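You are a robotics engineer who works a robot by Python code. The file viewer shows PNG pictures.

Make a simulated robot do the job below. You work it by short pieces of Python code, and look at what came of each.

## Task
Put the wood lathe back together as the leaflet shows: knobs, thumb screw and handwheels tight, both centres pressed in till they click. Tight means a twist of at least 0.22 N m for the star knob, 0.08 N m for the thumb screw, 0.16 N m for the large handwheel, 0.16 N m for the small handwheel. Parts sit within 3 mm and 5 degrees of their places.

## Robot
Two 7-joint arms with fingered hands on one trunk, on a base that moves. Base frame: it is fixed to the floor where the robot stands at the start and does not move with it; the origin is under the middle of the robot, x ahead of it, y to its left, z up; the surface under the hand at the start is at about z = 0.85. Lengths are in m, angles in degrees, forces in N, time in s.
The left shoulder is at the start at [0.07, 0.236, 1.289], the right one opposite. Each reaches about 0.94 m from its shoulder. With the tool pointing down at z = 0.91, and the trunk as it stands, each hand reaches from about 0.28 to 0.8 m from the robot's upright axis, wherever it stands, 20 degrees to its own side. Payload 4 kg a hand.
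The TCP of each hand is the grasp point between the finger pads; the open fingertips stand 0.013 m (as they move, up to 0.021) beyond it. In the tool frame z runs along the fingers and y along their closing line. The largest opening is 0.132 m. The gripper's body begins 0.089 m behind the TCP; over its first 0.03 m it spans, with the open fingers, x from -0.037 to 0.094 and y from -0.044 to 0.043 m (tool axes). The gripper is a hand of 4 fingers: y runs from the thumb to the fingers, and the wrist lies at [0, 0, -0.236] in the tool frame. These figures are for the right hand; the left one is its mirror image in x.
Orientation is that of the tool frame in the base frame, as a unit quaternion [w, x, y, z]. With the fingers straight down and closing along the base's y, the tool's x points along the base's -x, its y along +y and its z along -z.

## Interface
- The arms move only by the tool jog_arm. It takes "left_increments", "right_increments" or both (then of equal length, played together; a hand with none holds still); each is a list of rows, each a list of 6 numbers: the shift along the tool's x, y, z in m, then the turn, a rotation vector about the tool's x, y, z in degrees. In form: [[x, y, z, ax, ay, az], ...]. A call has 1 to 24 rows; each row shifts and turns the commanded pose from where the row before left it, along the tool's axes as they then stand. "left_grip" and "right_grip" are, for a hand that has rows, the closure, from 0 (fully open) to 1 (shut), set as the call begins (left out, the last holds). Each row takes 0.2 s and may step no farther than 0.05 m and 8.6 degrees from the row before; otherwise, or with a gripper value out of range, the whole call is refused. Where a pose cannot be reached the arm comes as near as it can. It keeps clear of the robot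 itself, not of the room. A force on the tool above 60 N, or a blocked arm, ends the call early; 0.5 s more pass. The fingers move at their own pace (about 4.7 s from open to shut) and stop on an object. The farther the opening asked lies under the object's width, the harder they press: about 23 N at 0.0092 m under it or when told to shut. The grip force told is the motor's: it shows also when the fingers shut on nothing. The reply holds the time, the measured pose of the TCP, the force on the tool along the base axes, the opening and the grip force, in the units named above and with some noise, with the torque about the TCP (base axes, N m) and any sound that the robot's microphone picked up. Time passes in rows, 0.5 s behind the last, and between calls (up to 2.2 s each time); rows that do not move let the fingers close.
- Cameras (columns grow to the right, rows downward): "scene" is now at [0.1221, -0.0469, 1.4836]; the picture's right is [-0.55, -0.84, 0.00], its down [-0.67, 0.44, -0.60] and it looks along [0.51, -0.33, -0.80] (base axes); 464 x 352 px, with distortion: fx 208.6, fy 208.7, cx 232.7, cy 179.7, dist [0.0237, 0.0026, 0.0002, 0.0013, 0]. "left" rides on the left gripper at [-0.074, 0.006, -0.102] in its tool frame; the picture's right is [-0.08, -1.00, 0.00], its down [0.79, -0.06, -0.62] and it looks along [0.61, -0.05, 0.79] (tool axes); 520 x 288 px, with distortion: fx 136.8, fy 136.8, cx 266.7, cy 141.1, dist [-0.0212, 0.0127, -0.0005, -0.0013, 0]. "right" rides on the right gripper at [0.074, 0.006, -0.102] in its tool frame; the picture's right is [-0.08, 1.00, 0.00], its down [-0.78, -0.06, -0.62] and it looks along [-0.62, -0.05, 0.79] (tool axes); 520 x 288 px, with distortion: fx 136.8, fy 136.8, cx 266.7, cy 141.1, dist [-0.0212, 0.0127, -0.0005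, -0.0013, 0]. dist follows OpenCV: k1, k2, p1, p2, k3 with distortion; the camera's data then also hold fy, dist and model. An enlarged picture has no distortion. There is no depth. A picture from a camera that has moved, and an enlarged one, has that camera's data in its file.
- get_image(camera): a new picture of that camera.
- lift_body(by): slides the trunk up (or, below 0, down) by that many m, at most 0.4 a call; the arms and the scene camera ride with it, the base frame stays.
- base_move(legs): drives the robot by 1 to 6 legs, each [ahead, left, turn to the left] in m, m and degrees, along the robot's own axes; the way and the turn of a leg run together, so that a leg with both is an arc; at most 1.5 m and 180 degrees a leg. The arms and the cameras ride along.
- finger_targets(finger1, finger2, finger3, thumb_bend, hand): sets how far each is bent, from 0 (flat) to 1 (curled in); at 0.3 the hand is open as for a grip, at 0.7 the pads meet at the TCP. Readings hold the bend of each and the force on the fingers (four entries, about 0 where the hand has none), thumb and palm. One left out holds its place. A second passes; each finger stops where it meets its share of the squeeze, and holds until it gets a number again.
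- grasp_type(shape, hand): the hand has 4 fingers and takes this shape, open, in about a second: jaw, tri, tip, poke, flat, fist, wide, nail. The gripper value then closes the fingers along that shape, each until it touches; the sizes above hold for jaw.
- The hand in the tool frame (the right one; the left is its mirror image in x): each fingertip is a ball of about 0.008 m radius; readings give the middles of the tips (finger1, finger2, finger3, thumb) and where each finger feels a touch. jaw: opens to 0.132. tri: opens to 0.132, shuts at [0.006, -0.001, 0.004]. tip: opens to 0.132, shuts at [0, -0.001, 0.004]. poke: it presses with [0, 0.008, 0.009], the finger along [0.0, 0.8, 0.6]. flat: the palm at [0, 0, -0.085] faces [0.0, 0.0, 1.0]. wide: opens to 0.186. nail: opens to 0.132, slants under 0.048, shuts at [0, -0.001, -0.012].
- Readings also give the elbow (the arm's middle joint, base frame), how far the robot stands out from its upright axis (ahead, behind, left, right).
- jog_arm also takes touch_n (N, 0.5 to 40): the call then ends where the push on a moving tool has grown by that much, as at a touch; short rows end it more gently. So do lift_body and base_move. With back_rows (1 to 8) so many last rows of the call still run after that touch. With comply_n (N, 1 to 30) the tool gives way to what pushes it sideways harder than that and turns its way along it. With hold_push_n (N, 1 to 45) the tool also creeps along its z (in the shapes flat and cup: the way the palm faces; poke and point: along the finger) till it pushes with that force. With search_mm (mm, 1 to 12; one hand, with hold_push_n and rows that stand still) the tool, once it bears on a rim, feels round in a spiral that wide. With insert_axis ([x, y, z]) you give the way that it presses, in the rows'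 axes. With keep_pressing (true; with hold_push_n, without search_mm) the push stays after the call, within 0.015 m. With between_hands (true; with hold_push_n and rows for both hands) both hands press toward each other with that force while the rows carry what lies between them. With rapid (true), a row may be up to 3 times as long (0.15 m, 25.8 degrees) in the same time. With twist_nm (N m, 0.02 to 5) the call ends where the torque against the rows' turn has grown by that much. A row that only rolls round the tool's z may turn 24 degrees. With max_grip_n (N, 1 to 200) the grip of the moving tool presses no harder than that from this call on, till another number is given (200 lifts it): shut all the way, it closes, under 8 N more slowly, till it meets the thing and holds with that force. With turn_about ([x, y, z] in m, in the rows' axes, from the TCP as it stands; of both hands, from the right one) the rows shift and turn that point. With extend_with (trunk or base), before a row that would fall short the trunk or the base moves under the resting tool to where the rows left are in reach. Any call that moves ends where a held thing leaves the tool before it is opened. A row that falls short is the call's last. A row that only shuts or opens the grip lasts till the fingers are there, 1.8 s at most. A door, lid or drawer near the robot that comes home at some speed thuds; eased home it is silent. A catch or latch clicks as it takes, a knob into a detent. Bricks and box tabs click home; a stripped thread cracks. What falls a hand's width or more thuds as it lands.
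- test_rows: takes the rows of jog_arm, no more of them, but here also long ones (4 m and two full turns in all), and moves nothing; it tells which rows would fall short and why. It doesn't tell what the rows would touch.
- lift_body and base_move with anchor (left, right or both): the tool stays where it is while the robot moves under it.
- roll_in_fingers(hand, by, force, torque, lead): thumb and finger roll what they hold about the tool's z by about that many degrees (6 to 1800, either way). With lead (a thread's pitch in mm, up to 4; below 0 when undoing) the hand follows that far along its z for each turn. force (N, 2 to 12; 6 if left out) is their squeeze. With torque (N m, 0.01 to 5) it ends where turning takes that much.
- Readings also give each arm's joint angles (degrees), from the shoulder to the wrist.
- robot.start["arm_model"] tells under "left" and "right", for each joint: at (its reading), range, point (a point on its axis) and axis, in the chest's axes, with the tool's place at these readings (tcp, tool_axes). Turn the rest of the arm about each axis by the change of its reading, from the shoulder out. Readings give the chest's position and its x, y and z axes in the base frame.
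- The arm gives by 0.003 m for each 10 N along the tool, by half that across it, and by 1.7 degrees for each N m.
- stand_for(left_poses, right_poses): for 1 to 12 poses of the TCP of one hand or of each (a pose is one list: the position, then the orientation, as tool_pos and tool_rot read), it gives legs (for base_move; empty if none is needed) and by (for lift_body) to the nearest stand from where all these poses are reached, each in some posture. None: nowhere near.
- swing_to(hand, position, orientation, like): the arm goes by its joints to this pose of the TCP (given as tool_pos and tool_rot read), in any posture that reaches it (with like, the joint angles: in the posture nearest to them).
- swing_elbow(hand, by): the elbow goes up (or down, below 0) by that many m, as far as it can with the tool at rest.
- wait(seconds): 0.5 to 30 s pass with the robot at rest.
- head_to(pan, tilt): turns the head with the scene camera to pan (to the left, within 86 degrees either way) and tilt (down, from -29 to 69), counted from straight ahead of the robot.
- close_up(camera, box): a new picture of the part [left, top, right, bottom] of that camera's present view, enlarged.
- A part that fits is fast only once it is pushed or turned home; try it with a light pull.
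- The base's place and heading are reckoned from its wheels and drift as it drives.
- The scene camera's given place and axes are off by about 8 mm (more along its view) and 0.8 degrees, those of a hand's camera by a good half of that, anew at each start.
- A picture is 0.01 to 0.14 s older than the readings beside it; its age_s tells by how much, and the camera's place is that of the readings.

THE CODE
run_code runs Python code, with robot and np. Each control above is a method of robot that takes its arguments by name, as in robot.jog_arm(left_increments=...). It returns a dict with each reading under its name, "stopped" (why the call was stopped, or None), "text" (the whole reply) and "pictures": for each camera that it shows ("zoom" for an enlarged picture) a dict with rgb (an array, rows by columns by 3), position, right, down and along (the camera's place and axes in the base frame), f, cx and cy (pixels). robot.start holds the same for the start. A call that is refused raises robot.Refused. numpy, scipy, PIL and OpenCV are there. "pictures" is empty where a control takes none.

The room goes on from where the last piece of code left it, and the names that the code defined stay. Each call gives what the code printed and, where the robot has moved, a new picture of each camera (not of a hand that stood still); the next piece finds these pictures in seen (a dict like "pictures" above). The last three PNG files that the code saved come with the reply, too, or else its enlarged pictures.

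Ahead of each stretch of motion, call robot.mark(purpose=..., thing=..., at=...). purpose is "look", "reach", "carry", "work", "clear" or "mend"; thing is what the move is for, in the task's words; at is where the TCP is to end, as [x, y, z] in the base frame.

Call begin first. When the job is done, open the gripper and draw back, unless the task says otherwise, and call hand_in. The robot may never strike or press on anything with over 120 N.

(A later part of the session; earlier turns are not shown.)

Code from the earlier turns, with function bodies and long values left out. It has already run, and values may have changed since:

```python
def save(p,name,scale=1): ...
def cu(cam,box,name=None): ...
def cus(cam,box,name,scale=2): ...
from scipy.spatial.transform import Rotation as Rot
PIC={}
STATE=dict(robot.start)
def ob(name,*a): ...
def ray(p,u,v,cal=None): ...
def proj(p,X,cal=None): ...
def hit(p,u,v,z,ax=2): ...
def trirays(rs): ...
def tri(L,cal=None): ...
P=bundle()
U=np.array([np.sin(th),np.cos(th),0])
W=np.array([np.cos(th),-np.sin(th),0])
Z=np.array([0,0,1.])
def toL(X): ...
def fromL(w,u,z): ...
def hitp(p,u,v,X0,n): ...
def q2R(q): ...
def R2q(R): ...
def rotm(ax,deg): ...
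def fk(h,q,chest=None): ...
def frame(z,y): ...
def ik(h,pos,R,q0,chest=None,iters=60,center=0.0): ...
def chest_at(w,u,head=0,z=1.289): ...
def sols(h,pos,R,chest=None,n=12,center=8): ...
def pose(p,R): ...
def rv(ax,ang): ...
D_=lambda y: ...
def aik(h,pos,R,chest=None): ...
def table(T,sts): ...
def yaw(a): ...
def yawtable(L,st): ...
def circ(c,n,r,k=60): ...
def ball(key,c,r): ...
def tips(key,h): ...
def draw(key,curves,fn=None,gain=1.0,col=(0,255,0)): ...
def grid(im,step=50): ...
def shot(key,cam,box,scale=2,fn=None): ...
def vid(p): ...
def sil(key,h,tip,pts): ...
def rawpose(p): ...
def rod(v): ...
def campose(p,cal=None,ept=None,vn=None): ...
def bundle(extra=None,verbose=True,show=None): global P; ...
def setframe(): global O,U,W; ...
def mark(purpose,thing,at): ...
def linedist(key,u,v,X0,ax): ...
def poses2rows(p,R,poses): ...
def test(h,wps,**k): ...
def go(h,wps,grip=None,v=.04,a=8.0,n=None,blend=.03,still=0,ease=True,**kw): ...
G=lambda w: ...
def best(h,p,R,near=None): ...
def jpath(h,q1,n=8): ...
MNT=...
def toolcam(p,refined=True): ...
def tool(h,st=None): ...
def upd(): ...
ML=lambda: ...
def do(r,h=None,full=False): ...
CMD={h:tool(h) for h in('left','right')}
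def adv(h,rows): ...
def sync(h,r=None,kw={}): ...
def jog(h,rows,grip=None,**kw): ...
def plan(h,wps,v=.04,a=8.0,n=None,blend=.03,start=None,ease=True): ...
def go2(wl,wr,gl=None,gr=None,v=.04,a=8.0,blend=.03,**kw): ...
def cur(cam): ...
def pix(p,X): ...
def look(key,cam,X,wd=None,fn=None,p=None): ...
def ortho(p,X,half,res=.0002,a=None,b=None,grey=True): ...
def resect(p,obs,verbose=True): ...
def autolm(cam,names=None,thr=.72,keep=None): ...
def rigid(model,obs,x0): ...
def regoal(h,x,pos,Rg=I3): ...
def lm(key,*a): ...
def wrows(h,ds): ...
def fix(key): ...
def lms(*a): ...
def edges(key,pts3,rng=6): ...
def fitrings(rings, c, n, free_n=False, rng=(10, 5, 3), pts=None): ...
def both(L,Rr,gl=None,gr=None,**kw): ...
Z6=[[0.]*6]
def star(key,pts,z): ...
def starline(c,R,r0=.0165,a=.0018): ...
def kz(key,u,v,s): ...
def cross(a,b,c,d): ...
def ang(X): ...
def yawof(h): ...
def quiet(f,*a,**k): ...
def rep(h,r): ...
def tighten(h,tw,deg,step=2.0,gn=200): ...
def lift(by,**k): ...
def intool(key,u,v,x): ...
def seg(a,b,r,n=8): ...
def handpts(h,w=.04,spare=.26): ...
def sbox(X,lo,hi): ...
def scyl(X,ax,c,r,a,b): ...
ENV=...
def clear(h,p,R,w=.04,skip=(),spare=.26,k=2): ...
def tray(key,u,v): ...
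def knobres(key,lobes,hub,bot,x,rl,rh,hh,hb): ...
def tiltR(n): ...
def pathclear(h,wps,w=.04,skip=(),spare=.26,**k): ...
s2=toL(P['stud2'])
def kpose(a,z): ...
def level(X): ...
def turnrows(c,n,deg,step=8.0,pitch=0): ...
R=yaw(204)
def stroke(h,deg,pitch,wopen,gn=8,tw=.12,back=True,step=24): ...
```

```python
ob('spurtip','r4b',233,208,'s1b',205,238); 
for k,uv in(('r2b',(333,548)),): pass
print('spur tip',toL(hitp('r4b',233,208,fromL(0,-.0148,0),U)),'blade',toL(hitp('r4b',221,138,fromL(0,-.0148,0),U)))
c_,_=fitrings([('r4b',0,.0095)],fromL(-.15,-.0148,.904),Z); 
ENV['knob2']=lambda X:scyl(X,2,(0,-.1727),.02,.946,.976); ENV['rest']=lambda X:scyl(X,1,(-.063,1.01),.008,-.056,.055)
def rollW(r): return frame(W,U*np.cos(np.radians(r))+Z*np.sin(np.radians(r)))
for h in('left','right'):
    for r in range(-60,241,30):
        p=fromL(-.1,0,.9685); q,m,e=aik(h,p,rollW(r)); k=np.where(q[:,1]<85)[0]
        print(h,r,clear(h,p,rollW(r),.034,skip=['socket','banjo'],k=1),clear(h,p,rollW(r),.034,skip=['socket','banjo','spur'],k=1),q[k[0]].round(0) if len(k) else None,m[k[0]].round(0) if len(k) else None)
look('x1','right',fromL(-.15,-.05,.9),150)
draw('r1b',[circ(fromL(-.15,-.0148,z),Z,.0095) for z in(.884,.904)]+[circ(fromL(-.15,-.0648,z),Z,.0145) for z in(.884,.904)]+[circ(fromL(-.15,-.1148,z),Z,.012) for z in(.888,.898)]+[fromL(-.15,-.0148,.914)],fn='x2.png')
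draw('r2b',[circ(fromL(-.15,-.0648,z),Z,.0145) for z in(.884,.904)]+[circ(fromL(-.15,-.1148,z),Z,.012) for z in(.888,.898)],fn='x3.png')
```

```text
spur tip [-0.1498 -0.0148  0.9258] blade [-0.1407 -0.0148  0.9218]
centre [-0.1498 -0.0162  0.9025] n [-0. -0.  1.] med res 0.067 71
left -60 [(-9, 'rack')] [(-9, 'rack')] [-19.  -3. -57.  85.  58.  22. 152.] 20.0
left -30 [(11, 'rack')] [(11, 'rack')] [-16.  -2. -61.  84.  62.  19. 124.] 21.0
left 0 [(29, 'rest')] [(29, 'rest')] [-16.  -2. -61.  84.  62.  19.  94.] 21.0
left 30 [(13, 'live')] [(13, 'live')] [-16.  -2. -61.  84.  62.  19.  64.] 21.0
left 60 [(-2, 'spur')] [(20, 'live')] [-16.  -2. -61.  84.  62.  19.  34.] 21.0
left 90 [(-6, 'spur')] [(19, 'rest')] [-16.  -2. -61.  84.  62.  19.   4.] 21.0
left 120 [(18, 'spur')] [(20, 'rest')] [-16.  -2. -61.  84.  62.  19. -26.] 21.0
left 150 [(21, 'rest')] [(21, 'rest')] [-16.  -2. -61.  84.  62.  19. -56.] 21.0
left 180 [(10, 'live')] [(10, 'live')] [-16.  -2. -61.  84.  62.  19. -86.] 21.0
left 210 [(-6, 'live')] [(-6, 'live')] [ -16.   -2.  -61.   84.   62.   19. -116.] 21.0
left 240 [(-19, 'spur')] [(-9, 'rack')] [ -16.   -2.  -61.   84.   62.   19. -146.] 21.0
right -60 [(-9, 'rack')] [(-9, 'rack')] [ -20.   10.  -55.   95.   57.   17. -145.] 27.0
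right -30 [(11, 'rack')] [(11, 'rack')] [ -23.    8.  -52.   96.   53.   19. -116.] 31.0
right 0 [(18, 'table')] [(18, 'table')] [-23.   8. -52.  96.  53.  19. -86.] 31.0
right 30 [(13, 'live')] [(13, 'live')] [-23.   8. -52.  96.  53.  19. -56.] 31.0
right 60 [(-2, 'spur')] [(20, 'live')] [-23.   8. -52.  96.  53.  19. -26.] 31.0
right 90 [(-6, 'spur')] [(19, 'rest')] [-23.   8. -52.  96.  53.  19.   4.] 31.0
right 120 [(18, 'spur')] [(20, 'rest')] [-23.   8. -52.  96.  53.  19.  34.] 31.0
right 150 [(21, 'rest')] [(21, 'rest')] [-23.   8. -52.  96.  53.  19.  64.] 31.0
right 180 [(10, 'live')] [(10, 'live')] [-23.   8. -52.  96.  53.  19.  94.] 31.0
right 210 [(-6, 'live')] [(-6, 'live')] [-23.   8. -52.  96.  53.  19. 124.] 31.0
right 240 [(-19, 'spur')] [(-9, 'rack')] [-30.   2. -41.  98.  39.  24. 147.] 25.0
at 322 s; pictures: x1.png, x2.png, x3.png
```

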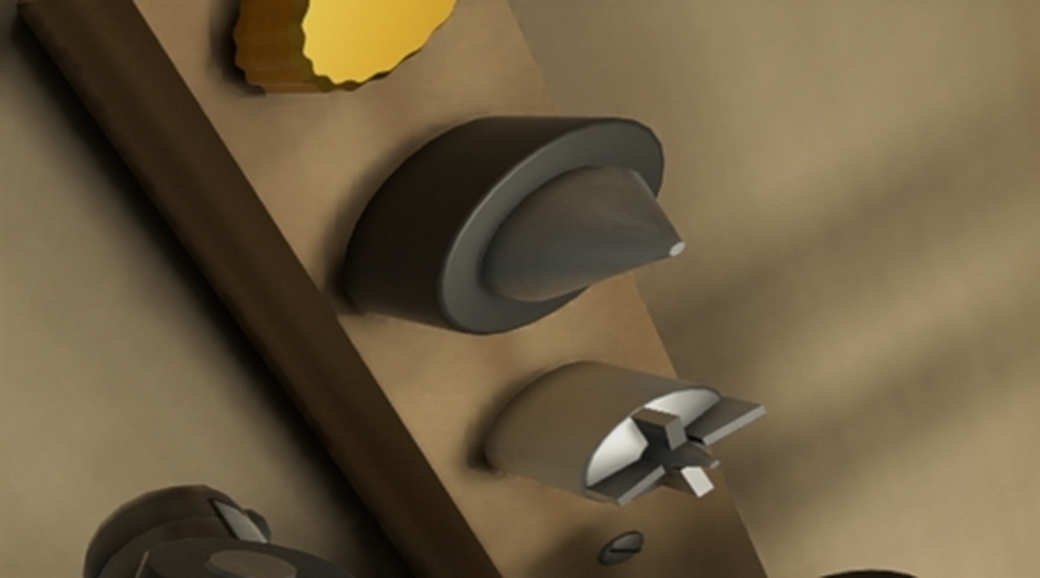

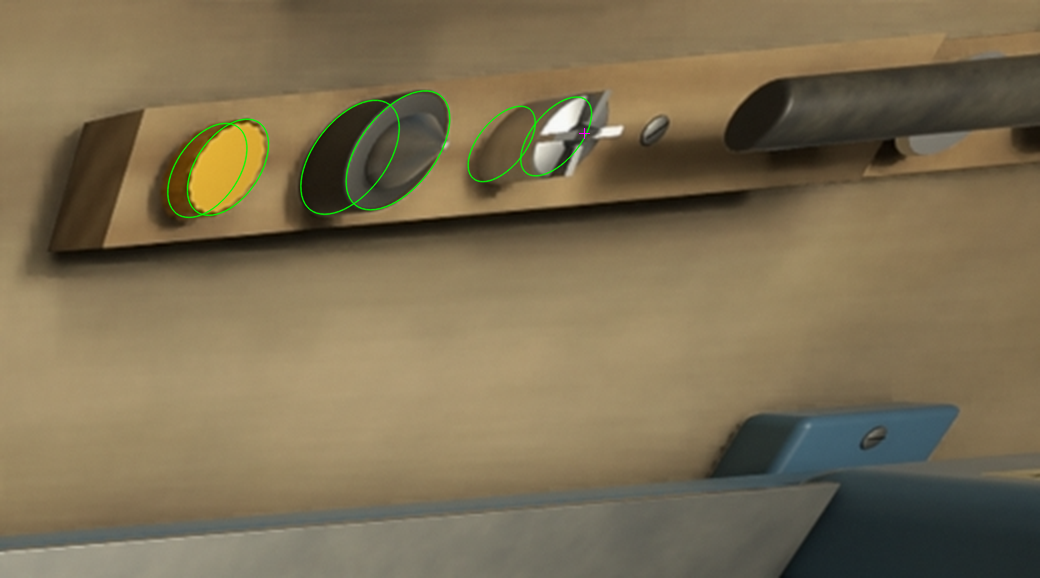

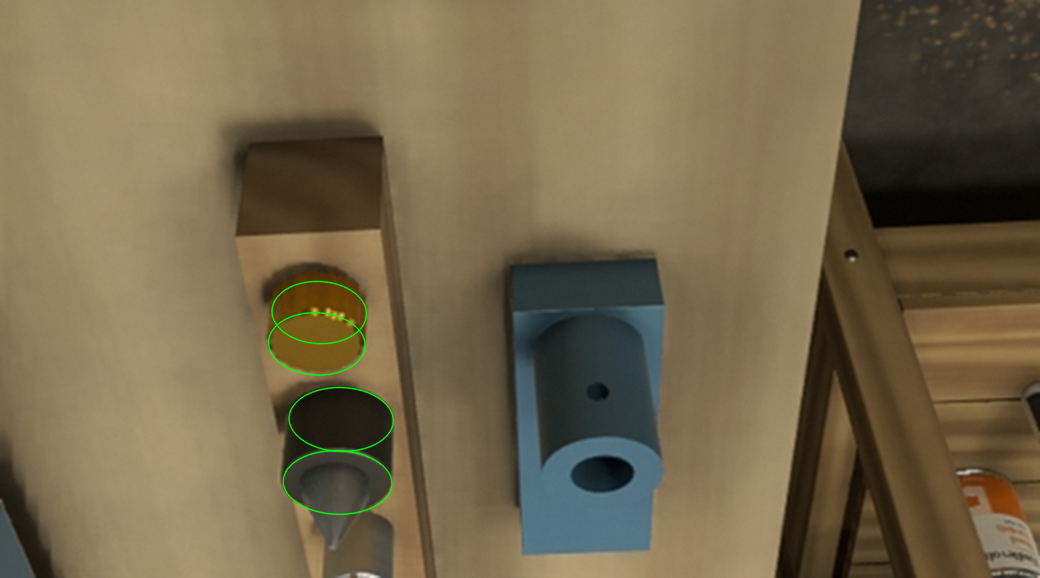

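```python
ENV['spur']=lambda X:scyl(X,2,(-.15,-.015),.01,.88,.922)
def cframe(sh,lean,al,s):
    # sh: shank direction, lean: unit vector across it toward which the tool z leans, s: sign of the shank's tool-x part
    a=np.radians(al); z=sh*np.cos(a)+lean*np.sin(a); x=s*(sh*np.sin(a)-lean*np.cos(a)); return np.array([x,np.cross(z,x),z]).T
def bestq(h,p,R):
    q,m,e=aik(h,p,R); k=np.where((q[:,1]<85)&(q[:,2]<-20)&(q[:,4]<10))[0]
    return (int(m[k[0]]),q[k[0]].round(0).astype(int).tolist()) if len(k) else None
hz=lambda f:W*np.cos(np.radians(f))+U*np.sin(np.radians(f))
for h,nm,pp,pi_,sh in(('right','spur',(-.15,-.0148,.9),(0,.08,1.025),U),('left','live',(-.15,-.0648,.897),(0,-.2,1.025),-U),('left','spur',(-.15,-.0148,.9),(0,.08,1.025),U),('right','live',(-.15,-.0648,.897),(0,-.2,1.025),-U)):
    print('==',h,nm)
    for al in(30,45):
        for s in(1,-1):
            R=cframe(sh,-Z,al,s); print(' ins',al,s,clear(h,fromL(*pi_),R,.025,k=1),bestq(h,fromL(*pi_),R))
            if (h,nm) in(('right','spur'),('left','live')):
                for f in((0,45,90) if h=='right' else(0,-45,-90)):
                    Rp=cframe(-Z,hz(f),al,s); print('     pick',f,clear(h,fromL(*pp),Rp,.03,skip=['spur','rack'] if nm=='spur' else ['spur','live','rack'],k=1),bestq(h,fromL(*pp),Rp),int(np.degrees(Rot.from_matrix(Rp.T@R).magnitude())))
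for a in(180,210,150,0,30): print('left thumb pick',a,clear('left',fromL(-.15,-.1148,.897),yaw(a),.035,skip=['rack','spur'],k=1),bestq('left',fromL(-.15,-.1148,.897),yaw(a)))
```

```text
== right spur
 ins 30 1 [(5, 'spindle')] (41, [51, 37, -72, 91, -42, 15, 130])
     pick 0 [(-3, 'live')] (25, [26, 30, -75, 119, -58, -86, 45]) 119
     pick 45 [(4, 'live')] (21, [-15, 23, -24, 122, -43, -61, -57]) 148
     pick 90 [(11, 'banjo')] (31, [39, 46, -75, 112, -52, -20, -47]) 180
 ins 30 -1 [(-10, 'rest')] (51, [59, 39, -85, 93, -32, 18, -44])
     pick 0 [(-3, 'live')] (25, [26, 30, -75, 119, -58, -86, -135]) 119
     pick 45 [(5, 'live')] (21, [-15, 23, -24, 122, -43, -61, 123]) 148
     pick 90 [(-20, 'banjo')] (31, [39, 46, -75, 112, -52, -20, 133]) 180
 ins 45 1 [(6, 'spindle')] (32, [60, 34, -77, 95, -51, 3, 140])
     pick 0 [(-3, 'live')] (21, [58, 21, -125, 118, -24, -94, 56]) 119
     pick 45 [(-3, 'live')] (22, [-27, 24, -20, 121, -24, -39, -78]) 148
     pick 90 [(18, 'banjo')] (36, [22, 49, -59, 107, -47, -6, -63]) 180
 ins 45 -1 [(-6, 'rest')] (47, [74, 35, -98, 97, -36, 9, -32])
     pick 0 [(-3, 'live')] (21, [58, 21, -125, 118, -24, -94, -124]) 119
     pick 45 [(-2, 'live')] (22, [-27, 24, -20, 121, -24, -39, 102]) 148
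     pick 90 [(-18, 'banjo')] (36, [22, 49, -59, 107, -47, -6, 117]) 180
== left live
 ins 30 1 [(5, 'quill')] (33, [63, 11, -92, 77, -25, 8, -35])
     pick 0 [(24, 'table')] (21, [27, 6, -81, 98, -39, -93, -150]) 119
     pick -45 [(-14, 'banjo')] (35, [14, 18, -67, 109, -19, -69, 136]) 148
     pick -90 [(-12, 'bed')] (29, [43, 21, -80, 100, -54, -31, 143]) 180
 ins 30 -1 [(5, 'quill')] (33, [57, 10, -82, 75, -33, 5, 138])
     pick 0 [(24, 'table')] (22, [30, 8, -92, 101, 0, -93, 2]) 119
     pick -45 [(24, 'table')] (36, [45, 18, -94, 107, -39, -60, 6]) 148
     pick -90 [(15, 'banjo')] (42, [59, 20, -101, 101, -41, -23, -26]) 180
 ins 45 1 [(6, 'quill')] (27, [70, 5, -91, 75, -40, 1, -28])
     pick 0 [(19, 'table')] (18, [46, 2, -115, 98, -2, -96, -153]) 119
     pick -45 [(-13, 'banjo')] (32, [-15, 10, -48, 110, 9, -47, 82]) 148
     pick -90 [(-12, 'bed')] (44, [33, 28, -75, 100, -40, -19, 126]) 180
 ins 45 -1 [(6, 'quill')] (27, [63, 4, -80, 73, -48, -5, 144])
     pick 0 [(19, 'table')] (18, [46, 2, -115, 98, 0, -96, 26]) 119
     pick -45 [(19, 'table')] (32, [-15, 10, -48, 110, 9, -47, -98]) 148
     pick -90 [(9, 'banjo')] (44, [33, 28, -75, 100, -40, -19, -54]) 180
== left spur
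 ins 30 1 [(5, 'spindle')] None
 ins 30 -1 [(-10, 'rest')] None
 ins 45 1 [(6, 'spindle')] None
 ins 45 -1 [(-6, 'rest')] None
== right live
 ins 30 1 [(5, 'quill')] None
 ins 30 -1 [(5, 'quill')] None
 ins 45 1 [(6, 'quill')] (2, [101, -6, -145, 85, -81, 12, -9])
 ins 45 -1 [(6, 'quill')] (1, [100, -5, -144, 84, -82, 12, 171])
left thumb pick 180 [(32, 'live')] (9, [11, -13, -55, 84, 9, -101, -133])
left thumb pick 210 [(19, 'live')] (9, [11, -13, -55, 84, 9, -101, -103])
left thumb pick 150 [(20, 'live')] (9, [11, -13, -54, 84, 8, -101, -162])
left thumb pick 0 [(-12, 'bed')] (9, [11, -13, -55, 84, 9, -101, 47])
left thumb pick 30 [(-10, 'bed')] (9, [11, -13, -55, 84, 9, -101, 77])
at 322 s; pictures: none, as the robot has not moved
```

```python
Rsp=cframe(-Z,U,30,1); gsp=fromL(-.1498,-.0148,.8995)-Rsp@np.array([0,-.0005,.0045])
ENV['tscrew']=lambda X:scyl(X,2,(-.15,-.1148),.012,.88,.898)
mark('clear','star knob',fromL(-.02,-.16,1.03))
jog('right',Z6,grip=G(.046))
p0=CMD['right'][0]
wp=[(p0+.025*Z+.004*U,yaw(140)),(fromL(-.06,-.15,1.03),yaw(170)),(fromL(-.14,-.09,1.0),cframe(-Z,U,18,1)),(gsp-.045*Rsp[:,2]+.01*Z,Rsp)]
pathclear('right',wp,.046,skip=['knob2'],spare=0,v=.03); test('right',wp+[gsp],v=.03)
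mark('reach','drive centre',gsp)
go('right',wp,v=.03,blend=.02,grip=G(.04))
look('r31a','right',fromL(-.15,-.03,.9),170); shot('r31b','right',[30,20,400,226]); look('l31a','left',fromL(-.15,-.015,.92))
```

```text
t 324.1 stopped: None ['left_mean force: [0.11, -0.21, 0.07]', 'right_mean force: [0.85, -0.25, 0.28]', "right joints allow a turn about the tool's z of: [160.0, -200.0]"]
  right L [-0.0006 -0.1734  0.976 ] z [-0.008 -0.    -1.   ] y [-0.652  0.758  0.005] F [ 0.1 -0.2 -0.3] M [ 0.    0.   -0.01] w 0.0466 g 0.1 [0.0, 0.1, 0.0, 0.0, 0.0, 0.0] q [  88   38 -110   98  -69   -4   18]
least clearance (9, 'column') row 1 of 12
14 rows: every row is in reach
right fingertips at the last pose, as now bent (base frame): [[0.282, -0.332, 0.902], [0.356, -0.311, 0.9], [0.286, -0.293, 0.926], [0.419, -0.318, 0.902]]
t 326.9 stopped: None ["right joints allow a turn about the tool's z of: [210.0, -150.0]"]
  right L [-0.1517 -0.0385  0.952 ] z [-0.     0.496 -0.869] y [-1.     0.006  0.004] F [ 0.7 -0.5  0.4] M [-0.01 -0.03  0.01] w 0.0403 g 0.0 [0.0, 0.0, 0.0, 0.1, 0.0, 0.0] q [  73   51 -110  123  -38  -13  -32]
at 327 s; pictures: scene, right, r31a.png, r31b.png, l31a.png
```

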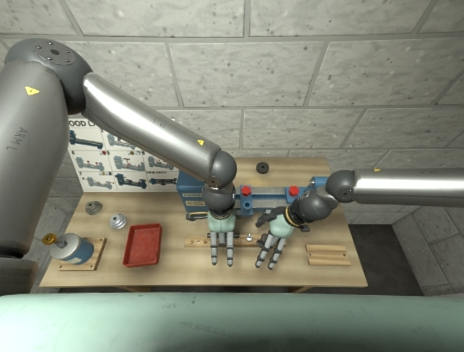

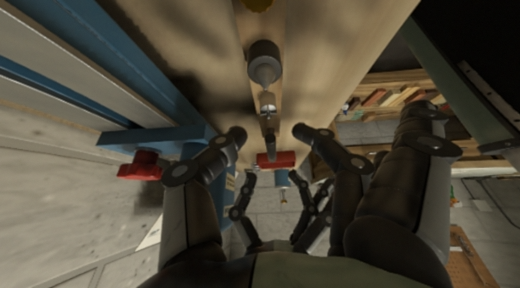

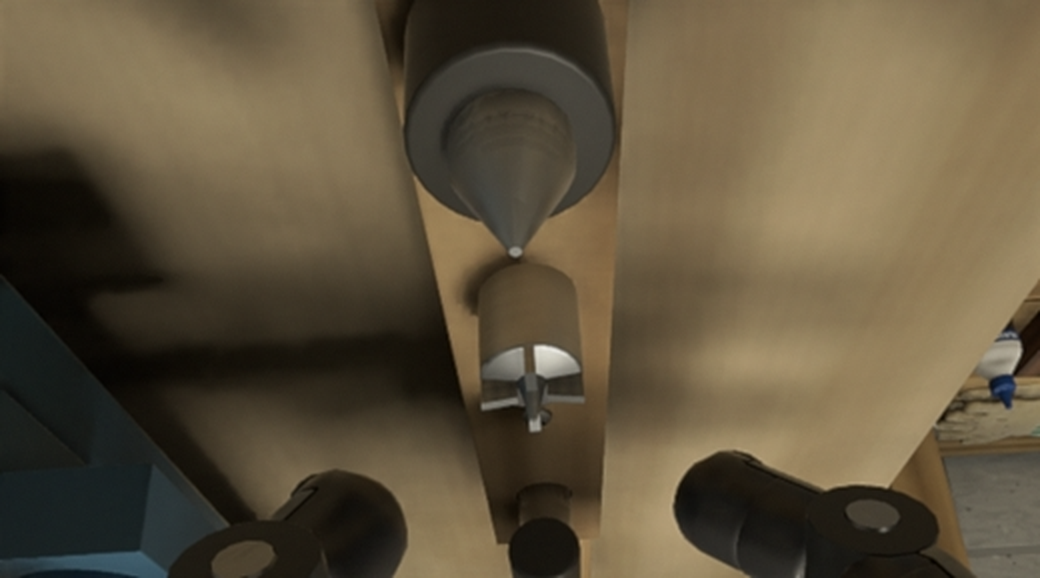

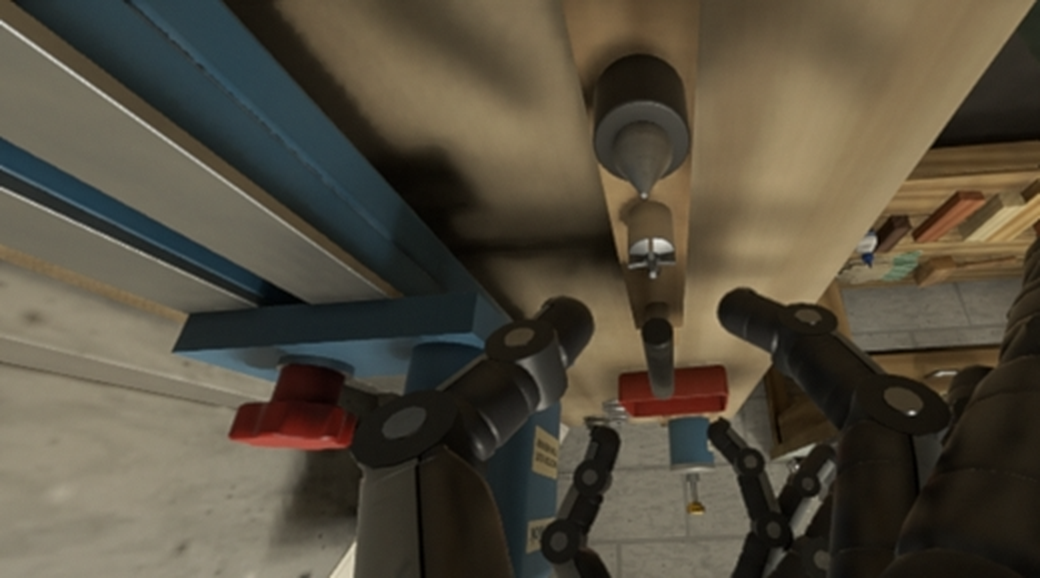

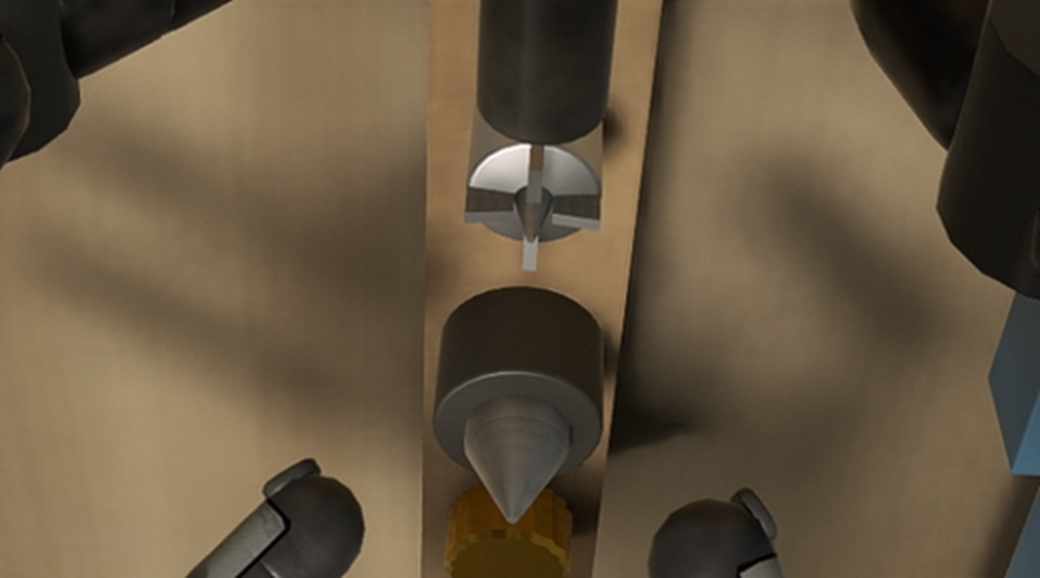

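```python
P['bFR']=fromL(-.0804,-.0217,.9423); P['bBR']=fromL(.0417,-.0213,.9423); P['bFL']=fromL(-.0805,.02,.9423)
lms('livetip','r31a',515,252,'bFR','r31a',139,551,'bBR','r31b',172,351); fix('r31a')
lms('livetip','l31a',513,520,'rs0','l30a',442,52,'footL','l30a',715,19,'l2TR','l30a',876,206,'l2BR','l30a',783,179,'bigw','l30a',824,529) if vid(PIC['l30a'])==vid(PIC['l31a']) else None
cs=hit('r31a',531,381,.909); print(toL(cs))
cs,_=fitrings([('r31a',0,.0098,lambda u,v:v<376),('r31a',-.021,.0098,lambda u,v:v<300)],cs,Z,rng=(6,4,3))
draw('r31a',[circ(cs,Z,.0098),circ(cs-.021*Z,Z,.0098),circ(fromL(-.15,-.0648,.904),Z,.0145)],gain=1.3)
```

```text
right resect [-0.2  0.1 -0.4] [-0.01 -0.11 -0.09] res [0.1 0.3 0.2]
right fixed at [-0.1513 -0.0389  0.9522]
[-0.1499 -0.0161  0.909 ]
centre [-0.1499 -0.0052  0.8997] n [-0.0001 -0.0001  1.    ] med res 0.115 83
at 327 s; pictures: r31a.png
```

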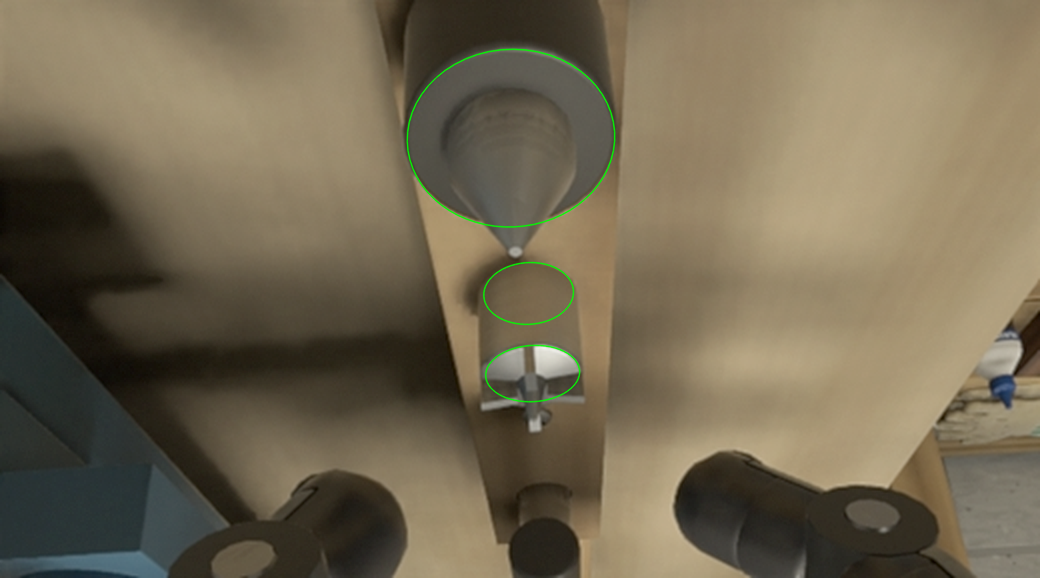

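```python
gsp=fromL(-.1499,-.0148,.9)-Rsp@np.array([0,-.0005,.0045])
go('right',[(gsp-.02*Rsp[:,2],Rsp),gsp],grip=G(.028),v=.01,blend=.005)
jog('right',Z6,grip=1,max_grip_n=200)
assert .011<STATE['right_width']<.021
mark('carry','drive centre',fromL(-.15,-.27,1.02))
r=go('right',[gsp+.05*Z],v=.008)
look('x1','left',gsp+.04*Z); look('x2','right',gsp+.04*Z,110)
```

```text
t 328.7 stopped: None ["right joints allow a turn about the tool's z of: [220.0, -150.0]"]
  right L [-0.151  -0.0182  0.9055] z [ 0.001  0.507 -0.862] y [-1.    -0.006 -0.004] F [-0.3 -1.  -0.4] M [-0.06 -0.03  0.  ] w 0.028 g 0.0 [0.0, 0.1, 0.1, 0.0, 0.0, 0.1] q [  69   46 -113  116  -32  -14  -36]
t 330.2 stopped: None ['left_mean force: [-0.13, -0.17, -0.04]', 'right_mean force: [-0.34, 0.05, 0.11]', 'right_touch: [-, [-0.0018, 0.008, 0.0055], -, [-0.0028, -0.0102, 0.0047]]', "right joints allow a turn about the tool's z of: [220.0, -150.0]"]
  right L [-0.1512 -0.0184  0.9052] z [ 0.     0.507 -0.862] y [-1.    -0.005 -0.004] F [-1.3 -0.9  0.1] M [-0.01 -0.01  0.  ] w 0.0145 g 10.2 [0.0, 10.2, 0.0, 0.1, 9.6, 0.0] q [  69   46 -113  116  -32  -14  -36]
t 332.3 stopped: None ['right_touch: [-, [-0.0013, 0.009, 0.0062], -, [-0.0031, -0.0096, 0.0047]]', "right joints allow a turn about the tool's z of: [200.0, -150.0]"]
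  right L [-0.1506 -0.0176  0.9548] z [ 0.     0.506 -0.863] y [-1.    -0.005 -0.003] F [ 0.4  0.5 -1. ] M [-0.02 -0.   -0.01] w 0.0134 g 23.0 [0.1, 18.3, 0.0, 0.0, 17.9, 0.0] q [  74   48 -111  123  -38  -14  -29]
at 332 s; pictures: scene, right, x1.png, x2.png
```

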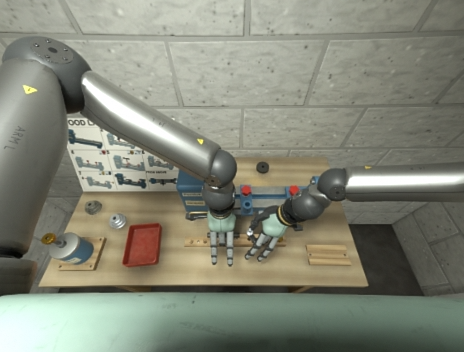

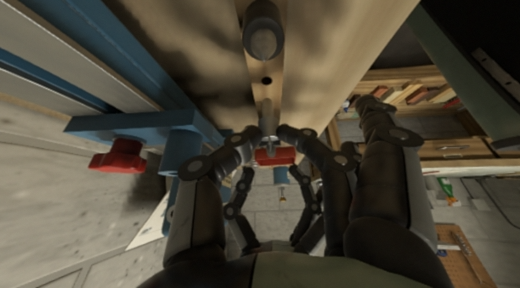

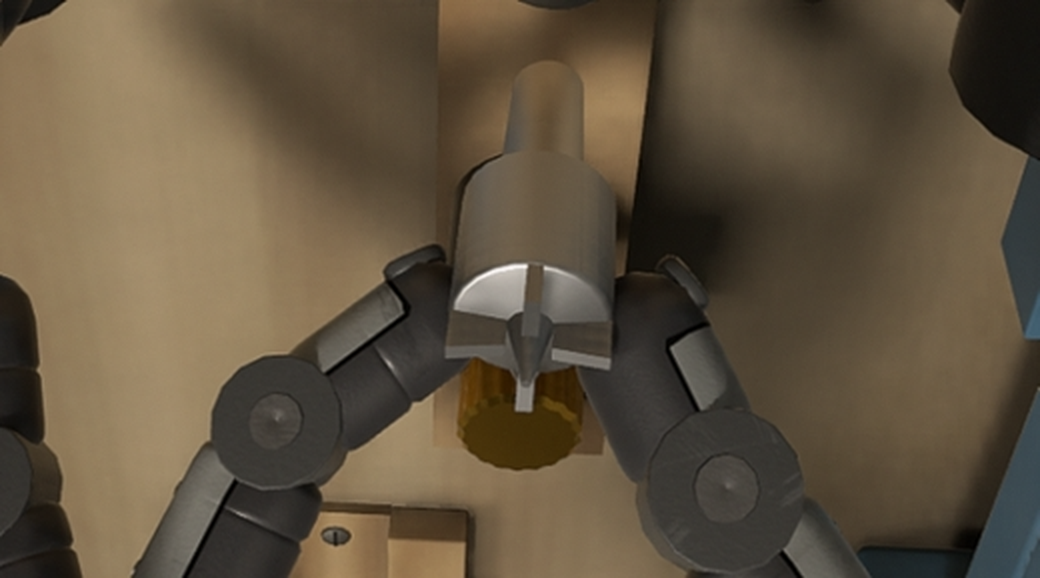

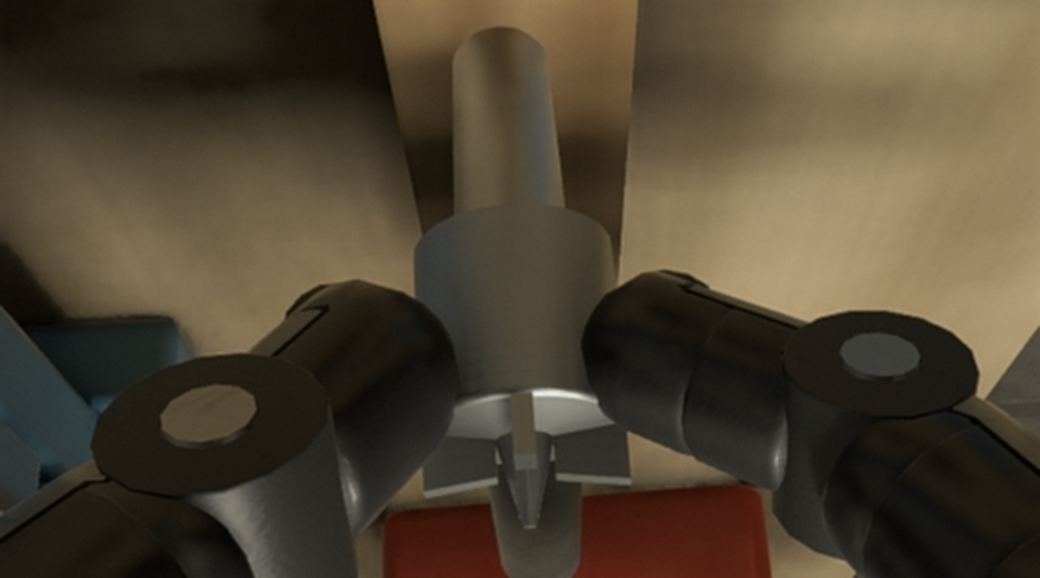

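```python
PIC['r32a']=PIC['x2']; PIC['l32a']=PIC['x1']
SB=[225,95,315,160]
shot('spref','right',SB,fn='/tmp/a.jpg')
def visible(h,p,R,X,w=.02):
    o=p+R@MNT[h][0]; C,r=handpts(h,w); C=p+C@R.T; k=np.linalg.norm(C-o,axis=1)>.05; C=np.vstack([C[k],[p+R@np.array([.5*t,0,.866*t]) for t in np.linspace(-.02,.04,7)]]); r=np.r_[r[k],[.011]*7]
    d=(X-o)/np.linalg.norm(X-o); return round(float((np.linalg.norm(np.cross(C-o,d),axis=1)-r).min()*1000))
for pp in[(-.15,-.27,1.02),(-.15,-.26,1.08),(-.12,-.26,1.12),(-.17,-.27,1.06),(-.14,-.25,1.14)]: print(pp,visible('right',fromL(*pp),Rsp,fromL(-.085,0,.968)),clear('right',fromL(*pp),Rsp,.02,k=1),bestq('right',fromL(*pp),Rsp))
del ENV['spur']
lm('l30a','rs0',442,52,'footL',715,19,'l2TR',876,206,'l2BR',783,179,'bigw',824,529,'peg2',439,130,'livetip',410,543); fix('l30a')
go('right',[fromL(-.15,-.03,1.0),fromL(-.15,-.26,1.09)],v=.035)
mark('reach','tool rest',fromL(-.15,.08,.93))
do(robot.grasp_type(shape='jaw',hand='left'))
print('bar',toL(hit('l30a',435,193,.927)),toL(hit('l30a',418,436,.927)))
shot('x1','right',SB); save(PIC['spref'],'x2.png')
```

```text
(-0.15, -0.27, 1.02) 4 [(73, 'barrel')] (23, [24, 85, -43, 119, -61, 13, -60])
(-0.15, -0.26, 1.08) -6 [(104, 'barrel')] None
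(-0.12, -0.26, 1.12) -4 [(105, 'barrel')] (19, [122, 84, -127, 122, -65, 24, -49])
(-0.17, -0.27, 1.06) -5 [(108, 'barrel')] None
(-0.14, -0.25, 1.14) 2 [(133, 'barrel')] (7, [31, 84, -26, 127, -77, 22, -47])
left resect [-0.4  0.   0.2] [-0.01  0.05 -0.22] res [0.2 0.2 0.3 0.2 0.2 0.9 0.2]
left fixed at [-0.1496  0.0784  0.9744]
t 334.8 stopped: None ['right_touch: [-, [-0.0023, 0.009, 0.0059], -, [-0.0019, -0.0104, 0.0053]]', "right joints allow a turn about the tool's z of: [220.0, -120.0]"]
  right L [-0.1497 -0.2609  1.09  ] z [ 0.     0.508 -0.861] y [-1.    -0.005 -0.003] F [-0.9  0.1  0.3] M [-0.04 -0.   -0.05] w 0.0133 g 22.5 [0.0, 18.3, 0.1, 0.0, 17.9, 0.0] q [  93   90 -102  126  -64   19  -52]
t 335.7 stopped: None ['right_touch: [-, [-0.0012, 0.0086, 0.0068], -, [-0.0015, -0.0101, 0.0049]]']
bar [-0.1496  0.1337  0.927 ] [-0.1496  0.0272  0.927 ]
at 336 s; pictures: scene, right, left, x1.png, x2.png
```

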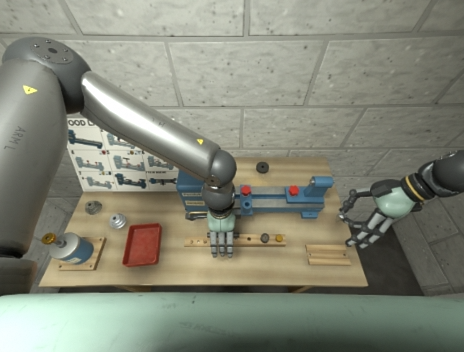

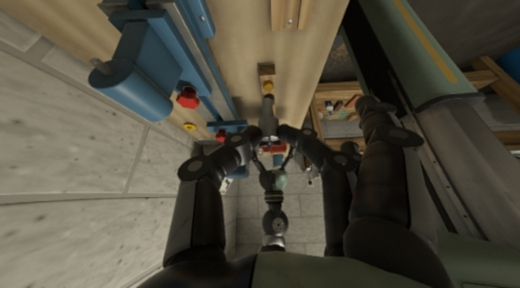

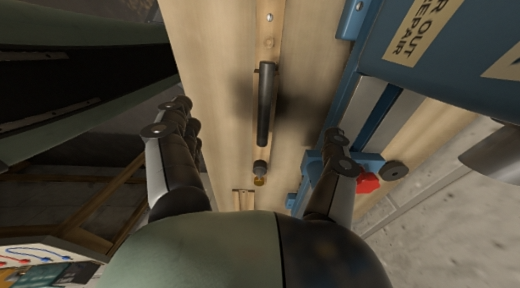

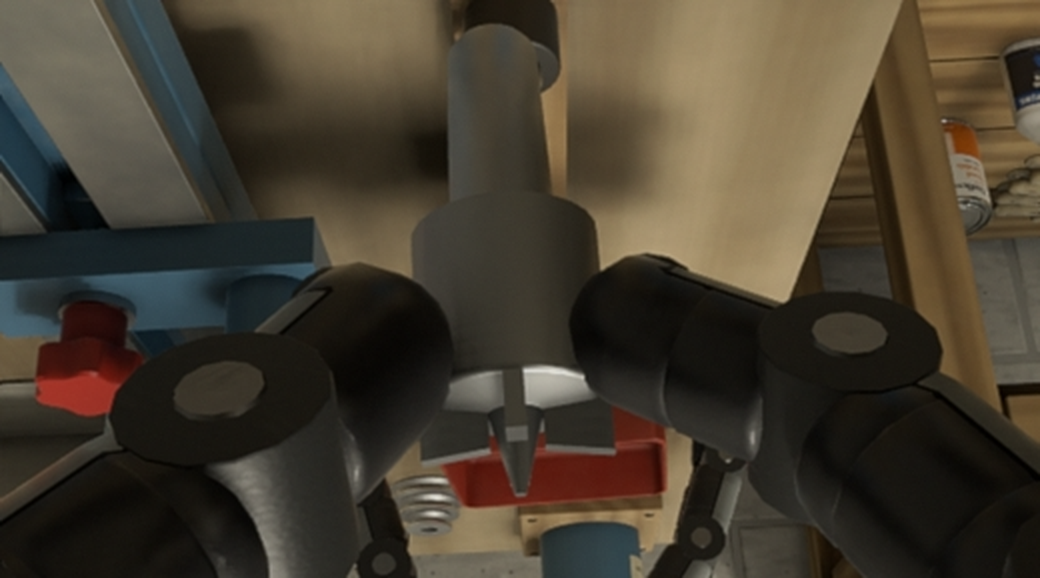

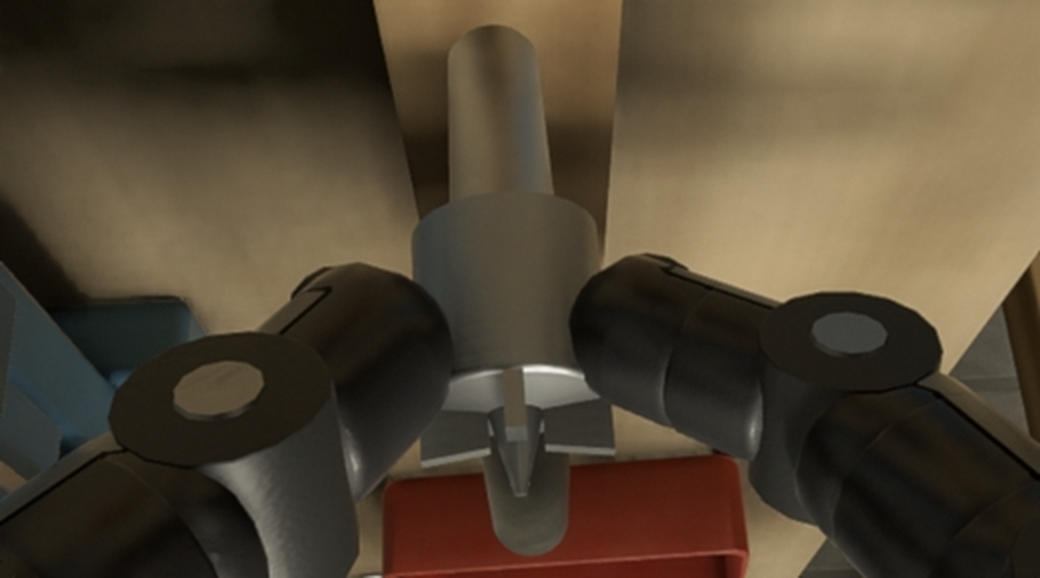

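```python
g=fromL(-.1505,.0803,.931)
go('left',[(g,yaw(180))],grip=G(.026),v=.005)
jog('left',Z6,grip=1,max_grip_n=200)
if STATE['left_grip_force']<15: jog('left',Z6*3)
assert .008<STATE['left_width']<.018
mark('carry','tool rest',fromL(-.063,0,1.015))
go('left',[g+.045*Z],v=.008)
look('x1','right',g+.02*Z); look('x2','left',g+.02*Z,200); look('x3','scene',g+.02*Z)
```

```text
t 338.9 stopped: None ['right_touch: [-, [-0.0017, 0.0086, 0.0057], -, [-0.0019, -0.0102, 0.0052]]', "left joints allow a turn about the tool's z of: [190.0, -170.0]"]
  left L [-0.1497  0.0808  0.9313] z [-0.002  0.002 -1.   ] y [-1.     0.001  0.002] F [-0.6  0.5 -0.3] M [-0.01  0.02  0.  ] w 0.0258 g 0.0 [0.0, 0.0, 0.0, 0.0, 0.0, 0.1] q [  93    9 -127  114  -55  -12   11]
t 340.4 stopped: None ['left_mean force: [-0.36, -0.12, 0.29]', 'left_touch: [[-0.023, 0.0068, 0.0046], [-0.0002, 0.0071, 0.0054], [0.0232, 0.007, 0.0052], [0.0, -0.0104, 0.004]]', 'right_mean force: [0.09, -0.06, -0.66]', 'right_touch: [-, [-0.0014, 0.009, 0.0057], -, [-0.0018, -0.0101, 0.0056]]', "left joints allow a turn about the tool's z of: [190.0, -170.0]"]
  left L [-0.1498  0.0806  0.931 ] z [-0.002  0.002 -1.   ] y [-1.     0.002  0.003] F [-0.7 -0.4 -0.8] M [0.01 0.04 0.  ] w 0.0126 g 22.7 [6.9, 6.4, 7.4, 0.1, 20.3, 0.0] q [  93    9 -127  114  -55  -12   11]
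t 342.2 stopped: None ['left_touch: [[-0.024, 0.0074, 0.0047], [0.0013, 0.0068, 0.0051], [0.0228, 0.0065, 0.0048], [0.0003, -0.0099, 0.0035]]', 'right_touch: [-, [-0.0021, 0.0089, 0.0058], -, [-0.0019, -0.0105, 0.005]]', "left joints allow a turn about the tool's z of: [190.0, -160.0]"]
  left L [-0.1493  0.0818  0.9767] z [-0.001  0.    -1.   ] y [-1.     0.002  0.001] F [-0.4  0.1 -2.7] M [ 0.01 -0.02  0.  ] w 0.0126 g 22.7 [6.9, 6.3, 7.2, 0.0, 20.3, 0.0] q [  99   10 -124  119  -57   -8   14]
at 342 s; pictures: scene, left, x1.png, x2.png, x3.png
```

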